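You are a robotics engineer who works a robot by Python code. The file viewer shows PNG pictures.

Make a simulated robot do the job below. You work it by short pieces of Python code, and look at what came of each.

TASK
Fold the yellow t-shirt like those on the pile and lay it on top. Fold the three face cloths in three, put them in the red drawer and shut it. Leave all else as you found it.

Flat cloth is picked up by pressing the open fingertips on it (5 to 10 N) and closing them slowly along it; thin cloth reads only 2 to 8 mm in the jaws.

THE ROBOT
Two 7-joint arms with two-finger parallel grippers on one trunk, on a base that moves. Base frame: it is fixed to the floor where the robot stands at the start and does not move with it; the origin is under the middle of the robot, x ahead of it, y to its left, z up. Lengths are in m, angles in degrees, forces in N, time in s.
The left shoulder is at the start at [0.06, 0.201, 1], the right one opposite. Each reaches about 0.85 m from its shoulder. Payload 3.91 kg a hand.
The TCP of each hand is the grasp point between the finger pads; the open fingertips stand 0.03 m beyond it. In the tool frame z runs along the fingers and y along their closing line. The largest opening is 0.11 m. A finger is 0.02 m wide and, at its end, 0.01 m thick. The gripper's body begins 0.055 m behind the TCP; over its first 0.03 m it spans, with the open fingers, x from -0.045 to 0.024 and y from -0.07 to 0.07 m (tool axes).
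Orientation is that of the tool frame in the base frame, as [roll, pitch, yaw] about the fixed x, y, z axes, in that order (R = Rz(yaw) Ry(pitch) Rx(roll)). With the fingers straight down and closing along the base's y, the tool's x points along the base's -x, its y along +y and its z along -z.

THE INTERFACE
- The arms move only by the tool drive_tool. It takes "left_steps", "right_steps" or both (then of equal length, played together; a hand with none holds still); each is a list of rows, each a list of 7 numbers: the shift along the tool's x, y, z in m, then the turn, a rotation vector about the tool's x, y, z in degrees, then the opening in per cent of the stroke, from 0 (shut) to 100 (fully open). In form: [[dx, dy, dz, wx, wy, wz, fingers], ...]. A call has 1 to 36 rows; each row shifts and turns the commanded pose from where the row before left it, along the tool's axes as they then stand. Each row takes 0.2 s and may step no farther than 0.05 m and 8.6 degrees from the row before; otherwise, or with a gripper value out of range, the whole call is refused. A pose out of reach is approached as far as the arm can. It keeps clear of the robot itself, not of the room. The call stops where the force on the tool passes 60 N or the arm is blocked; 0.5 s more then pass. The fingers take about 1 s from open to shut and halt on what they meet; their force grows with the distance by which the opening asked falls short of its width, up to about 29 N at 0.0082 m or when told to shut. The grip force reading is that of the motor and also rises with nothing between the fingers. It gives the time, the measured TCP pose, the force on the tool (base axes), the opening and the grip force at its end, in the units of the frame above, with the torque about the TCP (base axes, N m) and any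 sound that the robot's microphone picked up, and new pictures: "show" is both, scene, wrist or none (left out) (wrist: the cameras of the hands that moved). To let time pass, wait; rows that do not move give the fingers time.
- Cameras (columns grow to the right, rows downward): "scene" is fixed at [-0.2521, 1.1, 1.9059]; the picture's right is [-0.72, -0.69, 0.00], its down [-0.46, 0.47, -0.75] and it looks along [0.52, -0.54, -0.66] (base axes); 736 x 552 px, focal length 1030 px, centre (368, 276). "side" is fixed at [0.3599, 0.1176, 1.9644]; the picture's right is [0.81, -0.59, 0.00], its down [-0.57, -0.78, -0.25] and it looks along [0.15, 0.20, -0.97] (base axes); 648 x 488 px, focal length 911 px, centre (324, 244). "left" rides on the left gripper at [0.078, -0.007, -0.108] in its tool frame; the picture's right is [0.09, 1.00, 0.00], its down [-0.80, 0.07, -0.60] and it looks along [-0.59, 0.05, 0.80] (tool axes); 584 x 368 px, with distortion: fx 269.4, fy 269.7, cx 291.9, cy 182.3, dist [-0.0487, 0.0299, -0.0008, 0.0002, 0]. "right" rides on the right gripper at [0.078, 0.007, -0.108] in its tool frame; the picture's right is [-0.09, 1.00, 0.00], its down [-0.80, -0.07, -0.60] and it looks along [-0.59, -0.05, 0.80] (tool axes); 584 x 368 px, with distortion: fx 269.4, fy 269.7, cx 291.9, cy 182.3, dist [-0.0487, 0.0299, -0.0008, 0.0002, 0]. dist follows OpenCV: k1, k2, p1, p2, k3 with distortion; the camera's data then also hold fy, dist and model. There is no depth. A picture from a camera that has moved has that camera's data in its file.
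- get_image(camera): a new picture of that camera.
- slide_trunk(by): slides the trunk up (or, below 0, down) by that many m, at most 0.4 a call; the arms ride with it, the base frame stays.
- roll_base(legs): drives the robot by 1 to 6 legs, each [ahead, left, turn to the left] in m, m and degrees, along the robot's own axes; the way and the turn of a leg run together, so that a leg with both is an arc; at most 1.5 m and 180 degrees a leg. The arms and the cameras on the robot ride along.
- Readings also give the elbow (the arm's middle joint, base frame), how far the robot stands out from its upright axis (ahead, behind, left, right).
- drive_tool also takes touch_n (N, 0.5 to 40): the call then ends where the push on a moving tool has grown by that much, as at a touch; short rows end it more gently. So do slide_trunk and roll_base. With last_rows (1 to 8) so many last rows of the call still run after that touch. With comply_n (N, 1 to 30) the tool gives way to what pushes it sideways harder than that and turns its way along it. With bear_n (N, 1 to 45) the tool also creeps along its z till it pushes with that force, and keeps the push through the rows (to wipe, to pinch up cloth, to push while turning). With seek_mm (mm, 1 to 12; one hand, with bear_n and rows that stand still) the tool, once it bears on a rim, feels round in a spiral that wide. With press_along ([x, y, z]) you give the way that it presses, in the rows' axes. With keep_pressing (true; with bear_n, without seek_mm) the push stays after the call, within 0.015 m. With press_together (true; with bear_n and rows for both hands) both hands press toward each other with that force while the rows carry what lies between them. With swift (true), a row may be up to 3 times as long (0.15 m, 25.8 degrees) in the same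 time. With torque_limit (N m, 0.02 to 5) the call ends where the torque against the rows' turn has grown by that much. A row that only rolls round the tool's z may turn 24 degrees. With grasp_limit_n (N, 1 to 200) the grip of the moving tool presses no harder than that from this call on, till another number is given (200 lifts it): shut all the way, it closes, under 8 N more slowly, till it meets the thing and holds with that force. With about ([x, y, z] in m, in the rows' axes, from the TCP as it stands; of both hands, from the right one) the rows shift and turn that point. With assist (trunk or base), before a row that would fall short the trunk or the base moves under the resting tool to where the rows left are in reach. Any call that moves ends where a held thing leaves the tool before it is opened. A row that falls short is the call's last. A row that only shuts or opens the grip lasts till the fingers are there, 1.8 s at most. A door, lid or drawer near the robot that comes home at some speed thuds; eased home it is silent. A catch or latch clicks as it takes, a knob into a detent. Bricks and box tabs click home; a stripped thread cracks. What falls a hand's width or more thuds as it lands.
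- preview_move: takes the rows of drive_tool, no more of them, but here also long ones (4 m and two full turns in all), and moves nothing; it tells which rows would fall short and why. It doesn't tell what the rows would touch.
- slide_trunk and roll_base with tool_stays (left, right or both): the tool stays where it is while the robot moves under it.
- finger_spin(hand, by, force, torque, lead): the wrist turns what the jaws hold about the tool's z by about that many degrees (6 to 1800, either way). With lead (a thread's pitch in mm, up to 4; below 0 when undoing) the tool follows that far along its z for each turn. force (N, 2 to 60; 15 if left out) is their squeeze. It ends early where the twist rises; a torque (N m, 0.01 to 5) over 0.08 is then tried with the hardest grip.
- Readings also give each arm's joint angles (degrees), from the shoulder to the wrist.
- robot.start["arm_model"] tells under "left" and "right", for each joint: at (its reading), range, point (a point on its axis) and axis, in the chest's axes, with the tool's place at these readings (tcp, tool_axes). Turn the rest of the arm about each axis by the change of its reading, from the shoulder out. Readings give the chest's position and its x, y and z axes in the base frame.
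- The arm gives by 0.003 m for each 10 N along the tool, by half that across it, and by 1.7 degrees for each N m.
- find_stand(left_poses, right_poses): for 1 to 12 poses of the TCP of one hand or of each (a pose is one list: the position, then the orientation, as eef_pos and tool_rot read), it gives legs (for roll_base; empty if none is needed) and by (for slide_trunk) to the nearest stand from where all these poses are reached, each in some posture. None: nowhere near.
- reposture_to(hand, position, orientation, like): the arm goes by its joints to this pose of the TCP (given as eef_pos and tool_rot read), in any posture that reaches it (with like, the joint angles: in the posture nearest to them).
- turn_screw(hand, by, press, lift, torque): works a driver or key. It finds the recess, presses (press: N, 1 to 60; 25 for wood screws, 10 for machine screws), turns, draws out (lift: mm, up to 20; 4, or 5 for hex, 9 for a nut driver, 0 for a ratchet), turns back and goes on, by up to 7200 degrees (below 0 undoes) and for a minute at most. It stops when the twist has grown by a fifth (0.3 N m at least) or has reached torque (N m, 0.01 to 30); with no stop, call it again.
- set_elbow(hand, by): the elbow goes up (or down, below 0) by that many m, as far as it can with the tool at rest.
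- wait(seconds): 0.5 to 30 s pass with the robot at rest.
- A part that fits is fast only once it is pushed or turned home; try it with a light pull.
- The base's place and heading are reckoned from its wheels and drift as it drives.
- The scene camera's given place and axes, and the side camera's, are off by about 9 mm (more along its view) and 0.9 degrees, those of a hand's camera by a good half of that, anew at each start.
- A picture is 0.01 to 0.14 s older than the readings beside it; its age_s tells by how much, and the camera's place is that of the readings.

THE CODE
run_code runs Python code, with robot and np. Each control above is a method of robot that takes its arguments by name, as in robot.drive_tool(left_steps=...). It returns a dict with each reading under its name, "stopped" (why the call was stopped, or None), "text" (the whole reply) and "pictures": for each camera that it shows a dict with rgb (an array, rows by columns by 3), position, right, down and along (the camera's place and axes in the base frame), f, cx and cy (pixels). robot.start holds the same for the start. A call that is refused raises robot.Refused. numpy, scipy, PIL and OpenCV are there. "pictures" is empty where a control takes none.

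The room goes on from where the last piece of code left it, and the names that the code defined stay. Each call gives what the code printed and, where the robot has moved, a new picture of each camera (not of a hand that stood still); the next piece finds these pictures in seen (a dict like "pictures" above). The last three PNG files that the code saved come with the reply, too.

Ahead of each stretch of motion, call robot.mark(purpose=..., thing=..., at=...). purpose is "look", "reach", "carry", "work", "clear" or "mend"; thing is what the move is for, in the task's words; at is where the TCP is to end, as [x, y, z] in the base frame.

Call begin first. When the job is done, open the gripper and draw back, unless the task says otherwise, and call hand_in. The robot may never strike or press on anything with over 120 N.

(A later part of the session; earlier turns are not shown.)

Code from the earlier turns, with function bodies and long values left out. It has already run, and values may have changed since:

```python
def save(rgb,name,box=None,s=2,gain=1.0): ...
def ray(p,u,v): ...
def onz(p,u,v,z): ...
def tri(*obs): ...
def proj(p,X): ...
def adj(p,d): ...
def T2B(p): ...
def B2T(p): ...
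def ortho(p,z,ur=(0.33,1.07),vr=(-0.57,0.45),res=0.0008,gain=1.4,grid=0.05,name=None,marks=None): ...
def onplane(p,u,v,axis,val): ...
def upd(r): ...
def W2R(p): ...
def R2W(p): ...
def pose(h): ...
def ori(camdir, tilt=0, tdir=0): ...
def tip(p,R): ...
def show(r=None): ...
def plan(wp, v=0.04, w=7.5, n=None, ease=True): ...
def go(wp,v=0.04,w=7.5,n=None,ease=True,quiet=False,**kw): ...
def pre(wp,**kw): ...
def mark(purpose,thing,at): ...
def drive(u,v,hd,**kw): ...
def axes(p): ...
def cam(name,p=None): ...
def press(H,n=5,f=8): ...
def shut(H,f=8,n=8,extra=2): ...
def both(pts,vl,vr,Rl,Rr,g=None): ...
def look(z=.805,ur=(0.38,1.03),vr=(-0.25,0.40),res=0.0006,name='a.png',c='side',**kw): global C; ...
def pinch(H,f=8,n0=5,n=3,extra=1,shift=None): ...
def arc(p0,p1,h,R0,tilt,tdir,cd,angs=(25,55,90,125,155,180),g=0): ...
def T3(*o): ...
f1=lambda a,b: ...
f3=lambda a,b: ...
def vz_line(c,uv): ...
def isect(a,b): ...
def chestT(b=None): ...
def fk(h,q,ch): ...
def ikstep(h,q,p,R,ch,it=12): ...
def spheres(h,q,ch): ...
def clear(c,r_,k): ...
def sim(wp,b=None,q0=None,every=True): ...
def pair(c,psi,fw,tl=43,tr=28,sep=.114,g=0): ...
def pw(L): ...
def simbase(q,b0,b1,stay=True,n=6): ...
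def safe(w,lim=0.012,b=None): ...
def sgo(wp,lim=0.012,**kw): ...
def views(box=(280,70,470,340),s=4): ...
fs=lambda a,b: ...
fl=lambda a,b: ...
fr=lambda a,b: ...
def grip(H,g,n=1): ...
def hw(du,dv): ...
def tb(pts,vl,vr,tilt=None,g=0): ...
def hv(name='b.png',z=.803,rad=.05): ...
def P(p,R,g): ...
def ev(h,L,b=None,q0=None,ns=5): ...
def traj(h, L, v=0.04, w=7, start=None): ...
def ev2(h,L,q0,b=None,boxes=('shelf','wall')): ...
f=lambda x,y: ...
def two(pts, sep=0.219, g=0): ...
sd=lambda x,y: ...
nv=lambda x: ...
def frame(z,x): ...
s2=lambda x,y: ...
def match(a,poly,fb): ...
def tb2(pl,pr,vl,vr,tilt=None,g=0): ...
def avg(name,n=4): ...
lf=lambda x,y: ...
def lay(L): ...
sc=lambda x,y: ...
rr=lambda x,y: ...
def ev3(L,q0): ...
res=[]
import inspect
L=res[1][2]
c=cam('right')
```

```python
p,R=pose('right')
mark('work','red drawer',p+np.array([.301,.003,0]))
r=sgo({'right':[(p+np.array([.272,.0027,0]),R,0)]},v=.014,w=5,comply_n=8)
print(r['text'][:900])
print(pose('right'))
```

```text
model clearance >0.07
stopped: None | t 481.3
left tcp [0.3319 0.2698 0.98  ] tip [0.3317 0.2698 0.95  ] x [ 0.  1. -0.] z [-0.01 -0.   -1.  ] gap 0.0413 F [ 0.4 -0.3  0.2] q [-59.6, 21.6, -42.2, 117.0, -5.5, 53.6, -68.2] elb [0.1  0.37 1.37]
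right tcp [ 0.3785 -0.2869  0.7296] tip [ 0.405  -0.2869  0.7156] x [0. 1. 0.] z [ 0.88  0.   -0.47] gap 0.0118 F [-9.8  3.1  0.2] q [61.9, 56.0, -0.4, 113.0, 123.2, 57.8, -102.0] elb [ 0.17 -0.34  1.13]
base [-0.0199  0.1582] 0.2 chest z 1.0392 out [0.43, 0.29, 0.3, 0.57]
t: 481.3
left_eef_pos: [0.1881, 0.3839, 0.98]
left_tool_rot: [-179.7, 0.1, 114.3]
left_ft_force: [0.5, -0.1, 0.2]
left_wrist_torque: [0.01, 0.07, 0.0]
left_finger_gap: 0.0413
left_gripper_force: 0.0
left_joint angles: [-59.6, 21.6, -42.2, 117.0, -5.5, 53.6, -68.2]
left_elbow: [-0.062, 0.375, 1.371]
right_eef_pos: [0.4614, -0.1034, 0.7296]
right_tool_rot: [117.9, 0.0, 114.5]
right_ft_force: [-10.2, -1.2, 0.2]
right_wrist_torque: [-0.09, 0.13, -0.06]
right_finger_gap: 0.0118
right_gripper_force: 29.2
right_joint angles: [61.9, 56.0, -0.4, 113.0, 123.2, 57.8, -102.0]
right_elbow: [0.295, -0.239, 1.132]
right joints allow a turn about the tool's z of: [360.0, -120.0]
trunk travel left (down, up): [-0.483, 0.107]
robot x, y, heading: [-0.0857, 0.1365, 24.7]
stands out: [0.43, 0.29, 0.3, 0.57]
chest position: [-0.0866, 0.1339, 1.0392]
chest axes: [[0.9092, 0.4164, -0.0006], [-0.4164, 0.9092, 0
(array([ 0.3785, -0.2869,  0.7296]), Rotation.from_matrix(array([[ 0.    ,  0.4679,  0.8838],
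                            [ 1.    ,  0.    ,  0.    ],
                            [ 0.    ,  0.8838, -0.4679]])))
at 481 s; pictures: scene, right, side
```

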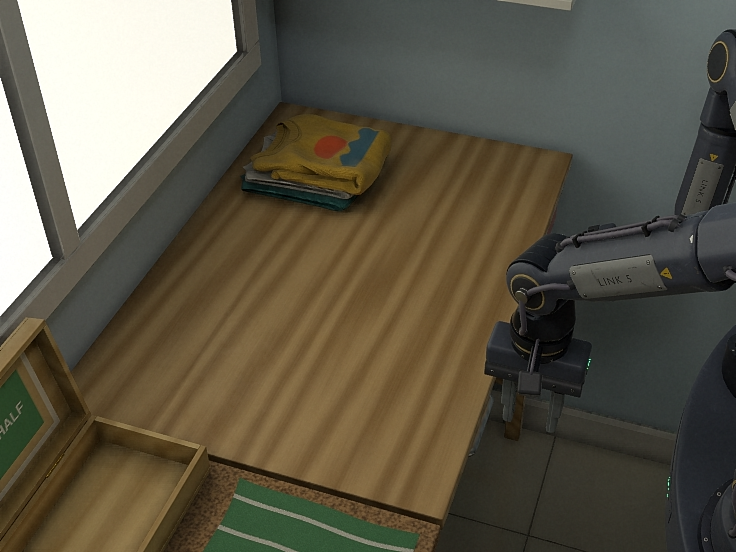

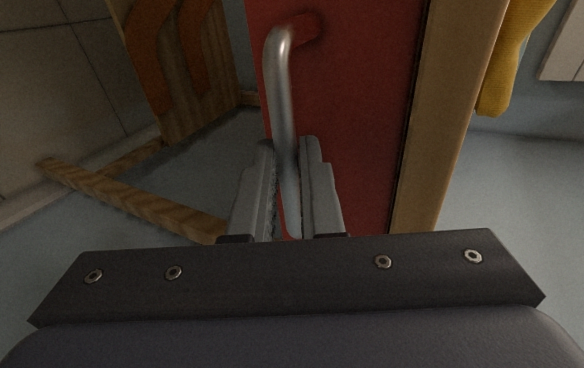

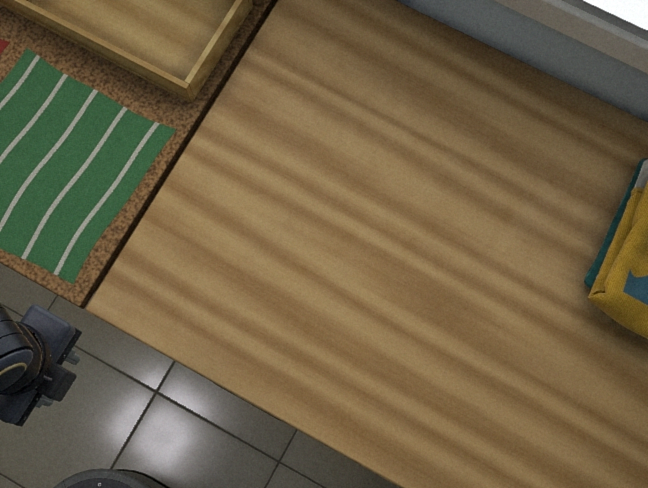

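```python
p,R=pose('right')
r=go({'right':[(p+np.array([.044,.0004,0]),R,0)]},v=.004,w=5,ease=False,touch_n=9)
print(r['text'][-700:])
print(pose('right'))
```

```text
stopped: stopped in row 12 (right hand): the force on the tool changed by as much as was asked; the commanded pose now lies on the row's line, as far along as the tool got | t 484.2
left tcp [0.3324 0.2699 0.9798] tip [0.3323 0.2698 0.9498] x [ 0.  1. -0.] z [-0.01 -0.   -1.  ] gap 0.0413 F [ 0.4 -0.6 -0.1] q [-59.6, 21.6, -42.2, 117.0, -5.5, 53.6, -68.2] elb [0.1  0.37 1.37]
right tcp [ 0.4122 -0.2867  0.7295] tip [ 0.4387 -0.2866  0.7155] x [-0.  1. -0.] z [ 0.88  0.   -0.47] gap 0.0118 F [-4.   0.3  1.4] q [58.3, 56.6, 0.8, 109.5, 126.2, 54.6, -100.5] elb [ 0.19 -0.33  1.13]
base [-0.0197  0.1582] 0.2 chest z 1.0392 out [0.47, 0.29, 0.3, 0.56]
ht_wrist_torque: [0.11, 0.17, 0.13]
right_finger_gap: 0.0118
right_gripper_force: 29.1
right_joint angles: [58.3, 56.6, 0.8, 109.5, 126.2, 54.6, -100.5]
right_elbow: [0.307, -0.225, 1.132]
right joints allow a turn about the tool's z of: [350.0, -130.0]
trunk travel left (down, up): [-0.483, 0.107]
robot x, y, heading: [-0.0855, 0.1365, 24.7]
stands out: [0.47, 0.29, 0.3, 0.56]
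chest position: [-0.0859, 0.134, 1.0392]
chest axes: [[0.909, 0.4169, -0.001], [-0.4169, 0.909, 0.0009], [0.0013, -0.0004, 1.0]]
heard: thud
stops so far: 1
stopped in row 12 (right hand): the force on the tool changed by as much as was asked; the commanded pose now lies on the row's line, as far along as the tool got
(array([ 0.4122, -0.2867,  0.7295]), Rotation.from_matrix(array([[-0.0035,  0.4679,  0.8838],
                            [ 1.    ,  0.0016,  0.0031],
                            [-0.    ,  0.8838, -0.4679]])))
at 484 s; pictures: scene, right, side
```

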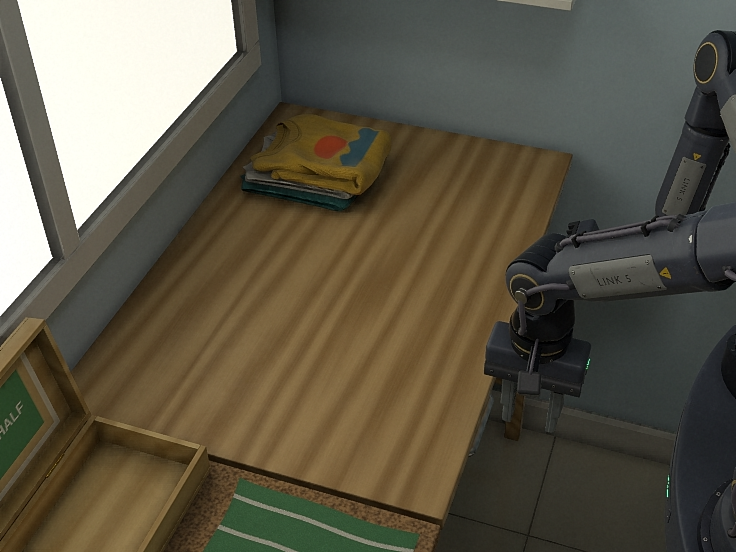

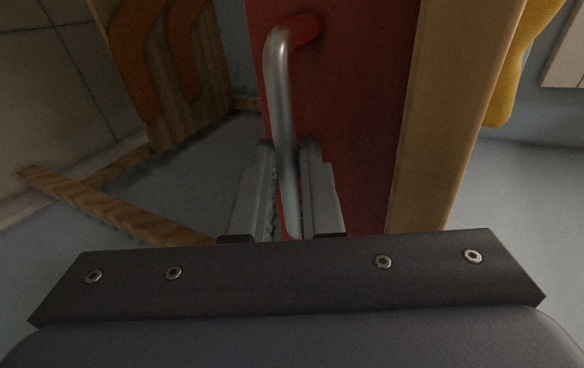

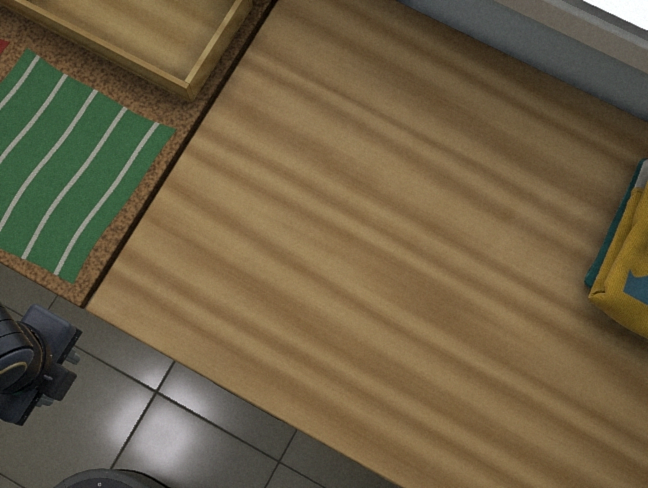

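```python
p,R=pose('right')
z_=R.apply([0,0,1])
e=p-0.06*z_+np.array([-.10,0,.06])
mark('clear','red drawer',e)
r=grip(['right'],27)
r=sgo({'right':[(p-0.05*z_,R,27),(e,R,70)]},v=.03,w=5)
print(r['text'][-300:])
c=cam('right'); save(c['rgb'],'r.png',None,2,1.5)
c=cam('scene'); save(c['rgb'],'s.png',None,2,1.3)
```

```text
gaps 0.0413 0.0298 grip 0.0 0.0 None
model clearance >0.07
stopped: None | t 488.2
left tcp [0.3321 0.2697 0.9798] tip [0.332  0.2697 0.9498] x [ 0.  1. -0.] z [-0.01 -0.   -1.  ] gap 0.0413 F [ 0.4 -0.6  0.1] q [-59.6, 21.7, -42.2, 117.0, -5.5, 53.6, -68.2] elb [0.1  0.37 1.37]
right tcp [ 0.2588 -0.287   0.82  ] tip [ 0.2852 -0.287   0.8058] x [0. 1. 0.] z [ 0.88  0.   -0.47] gap 0.077 F [-0.3 -0.4  0. ] q [72.7, 36.8, -10.4, 130.4, 103.4, 65.9, -96.4] elb [ 0.1  -0.32  1.23]
base [-0.0199  0.1582] 0.2 chest z 1.0392 out [0.41, 0.29, 0.3, 0.55]
ol's z of: [270.0, -80.0]
trunk travel left (down, up): [-0.483, 0.107]
robot x, y, heading: [-0.0857, 0.1365, 24.7]
stands out: [0.41, 0.29, 0.3, 0.55]
chest position: [-0.0862, 0.1339, 1.0392]
chest axes: [[0.9091, 0.4165, -0.0009], [-0.4165, 0.9091, 0.001], [0.0012, -0.0005, 1.0]]
stops so far: 1
at 488 s; pictures: scene, right, side, r.png, s.png
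```

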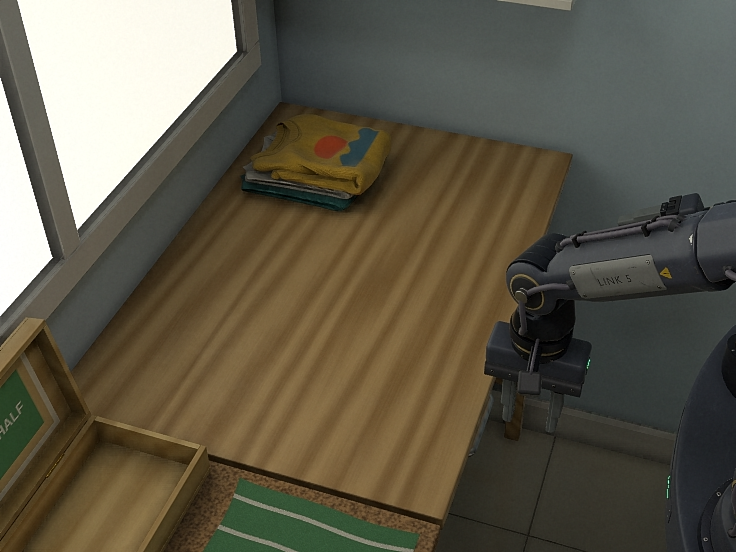

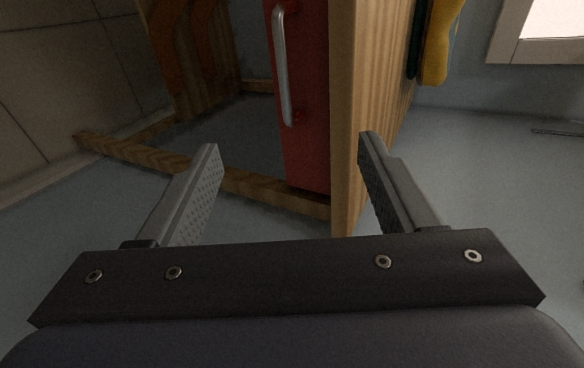

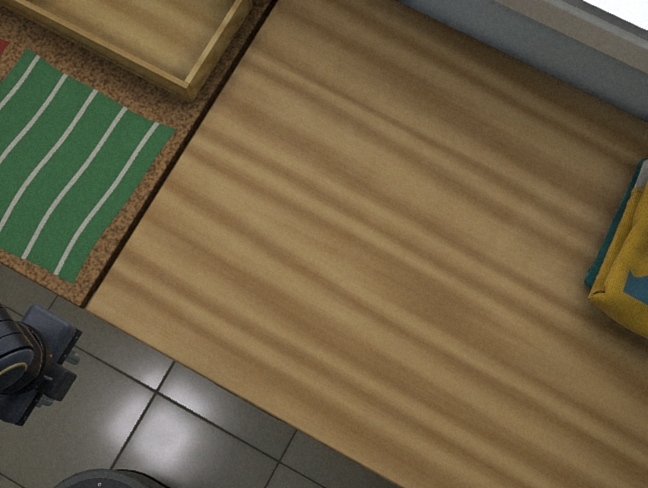

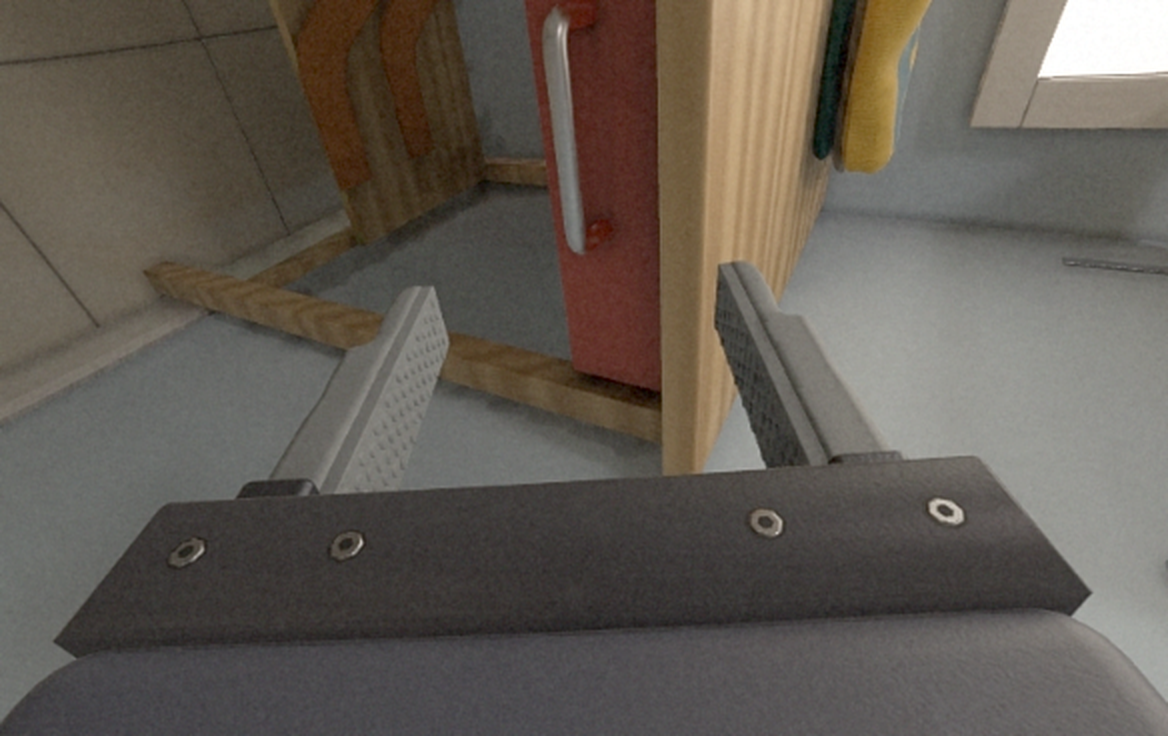

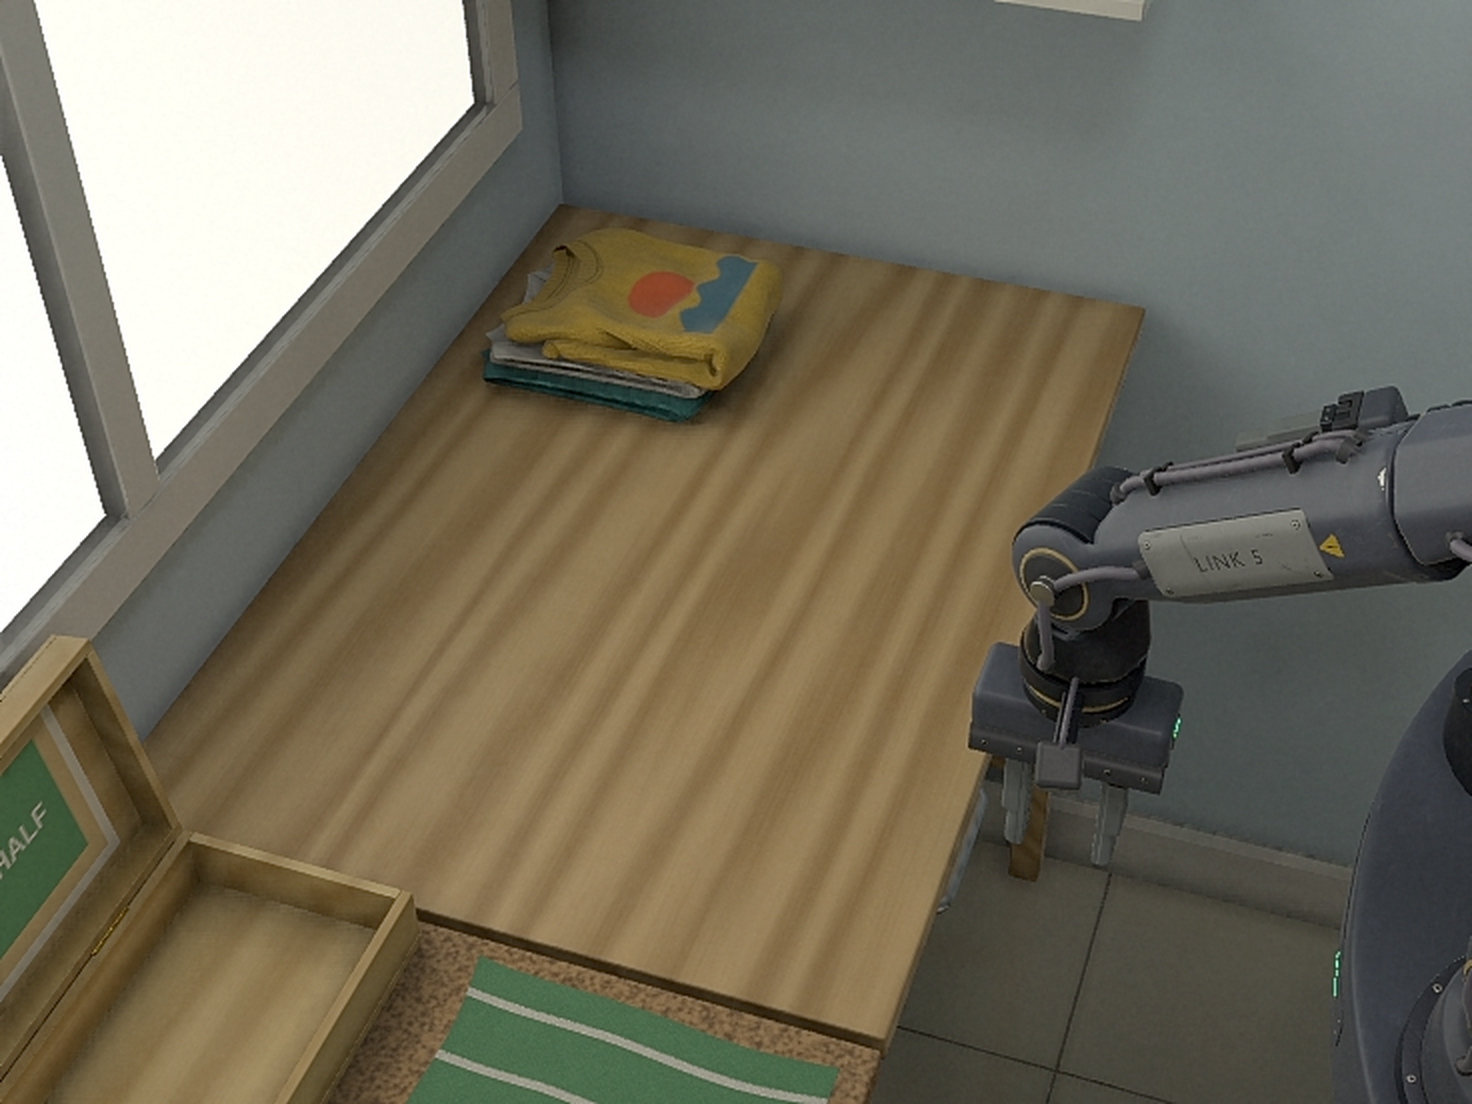

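```python
c=cam('right')
for px,py in [(280,30),(283,70),(288,115)]:
    print(onplane(c,px,py,2,0.722))
from PIL import Image
a=robot.start['pictures']['scene']['rgb']; b=cam('scene')['rgb']
Image.fromarray(np.hstack([a,b])).save('cmp_scene.png')
a=robot.start['pictures']['side']['rgb']; b=cam('side')['rgb']
Image.fromarray(np.hstack([a,b])).save('cmp_side.png')
save(cam('left')['rgb'],'l.png',None,2,1.3)
```

```text
[ 0.4264 -0.2448  0.722 ]
[ 0.4239 -0.2823  0.722 ]
[ 0.4243 -0.3329  0.722 ]
at 488 s; pictures: cmp_scene.png, cmp_side.png, l.png
```

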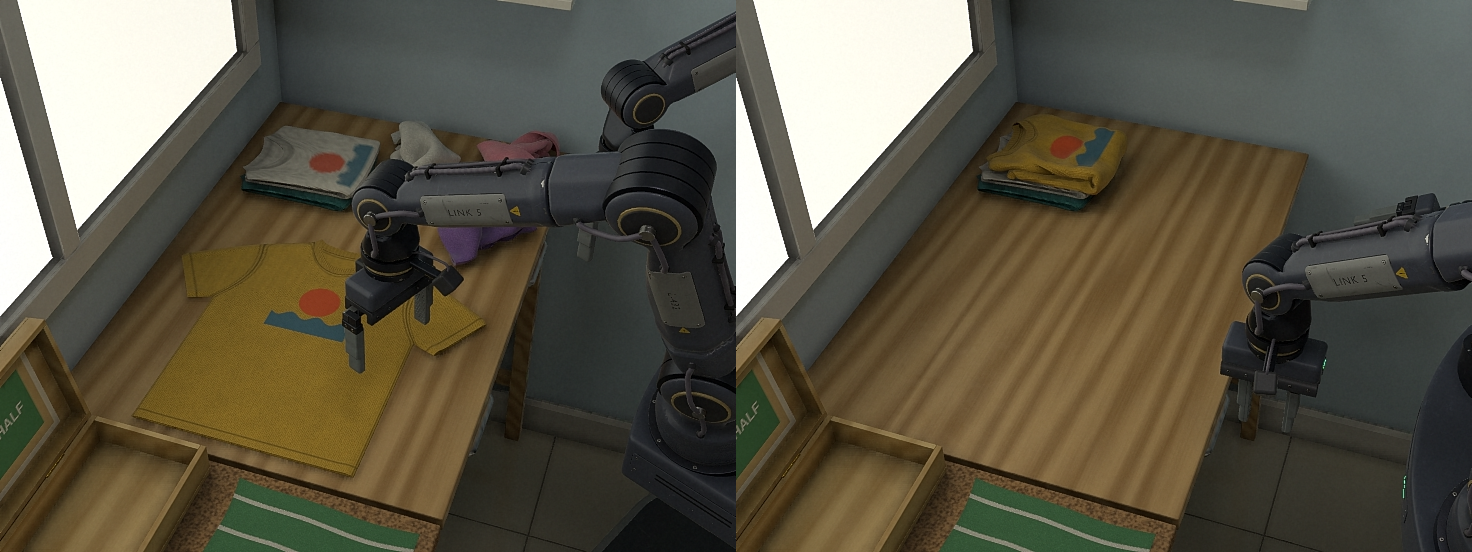

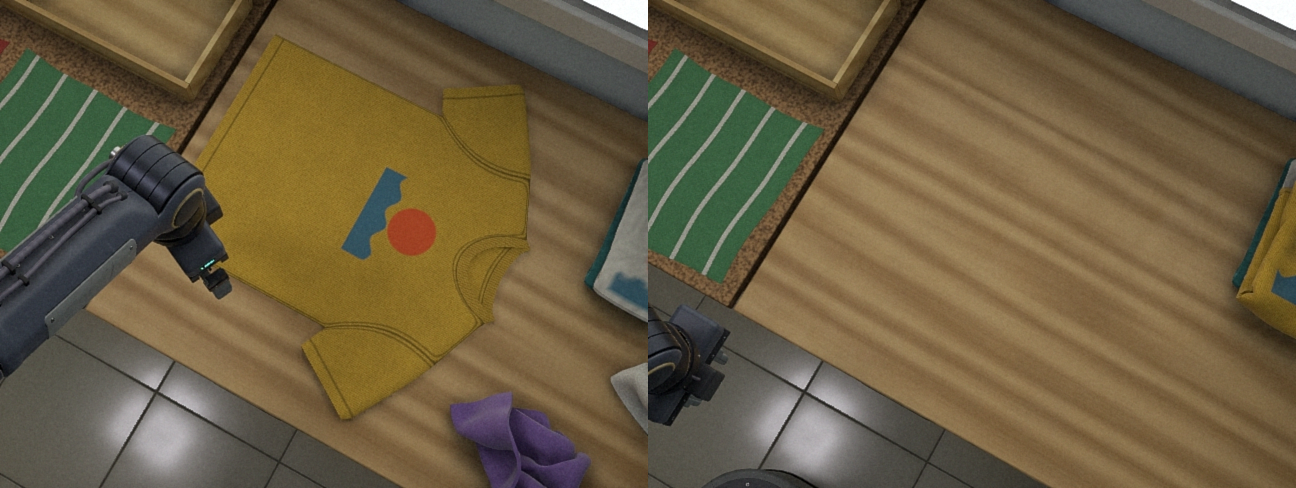

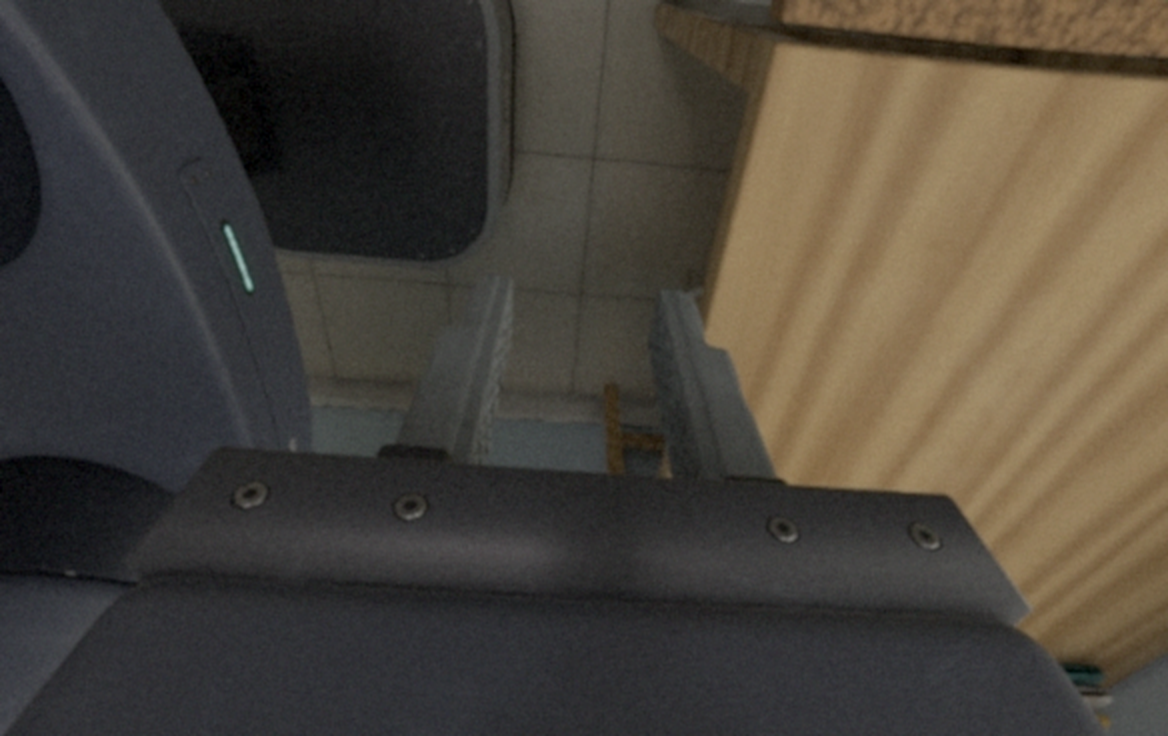

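Request:
hand_in()

```text
Handed in.
```

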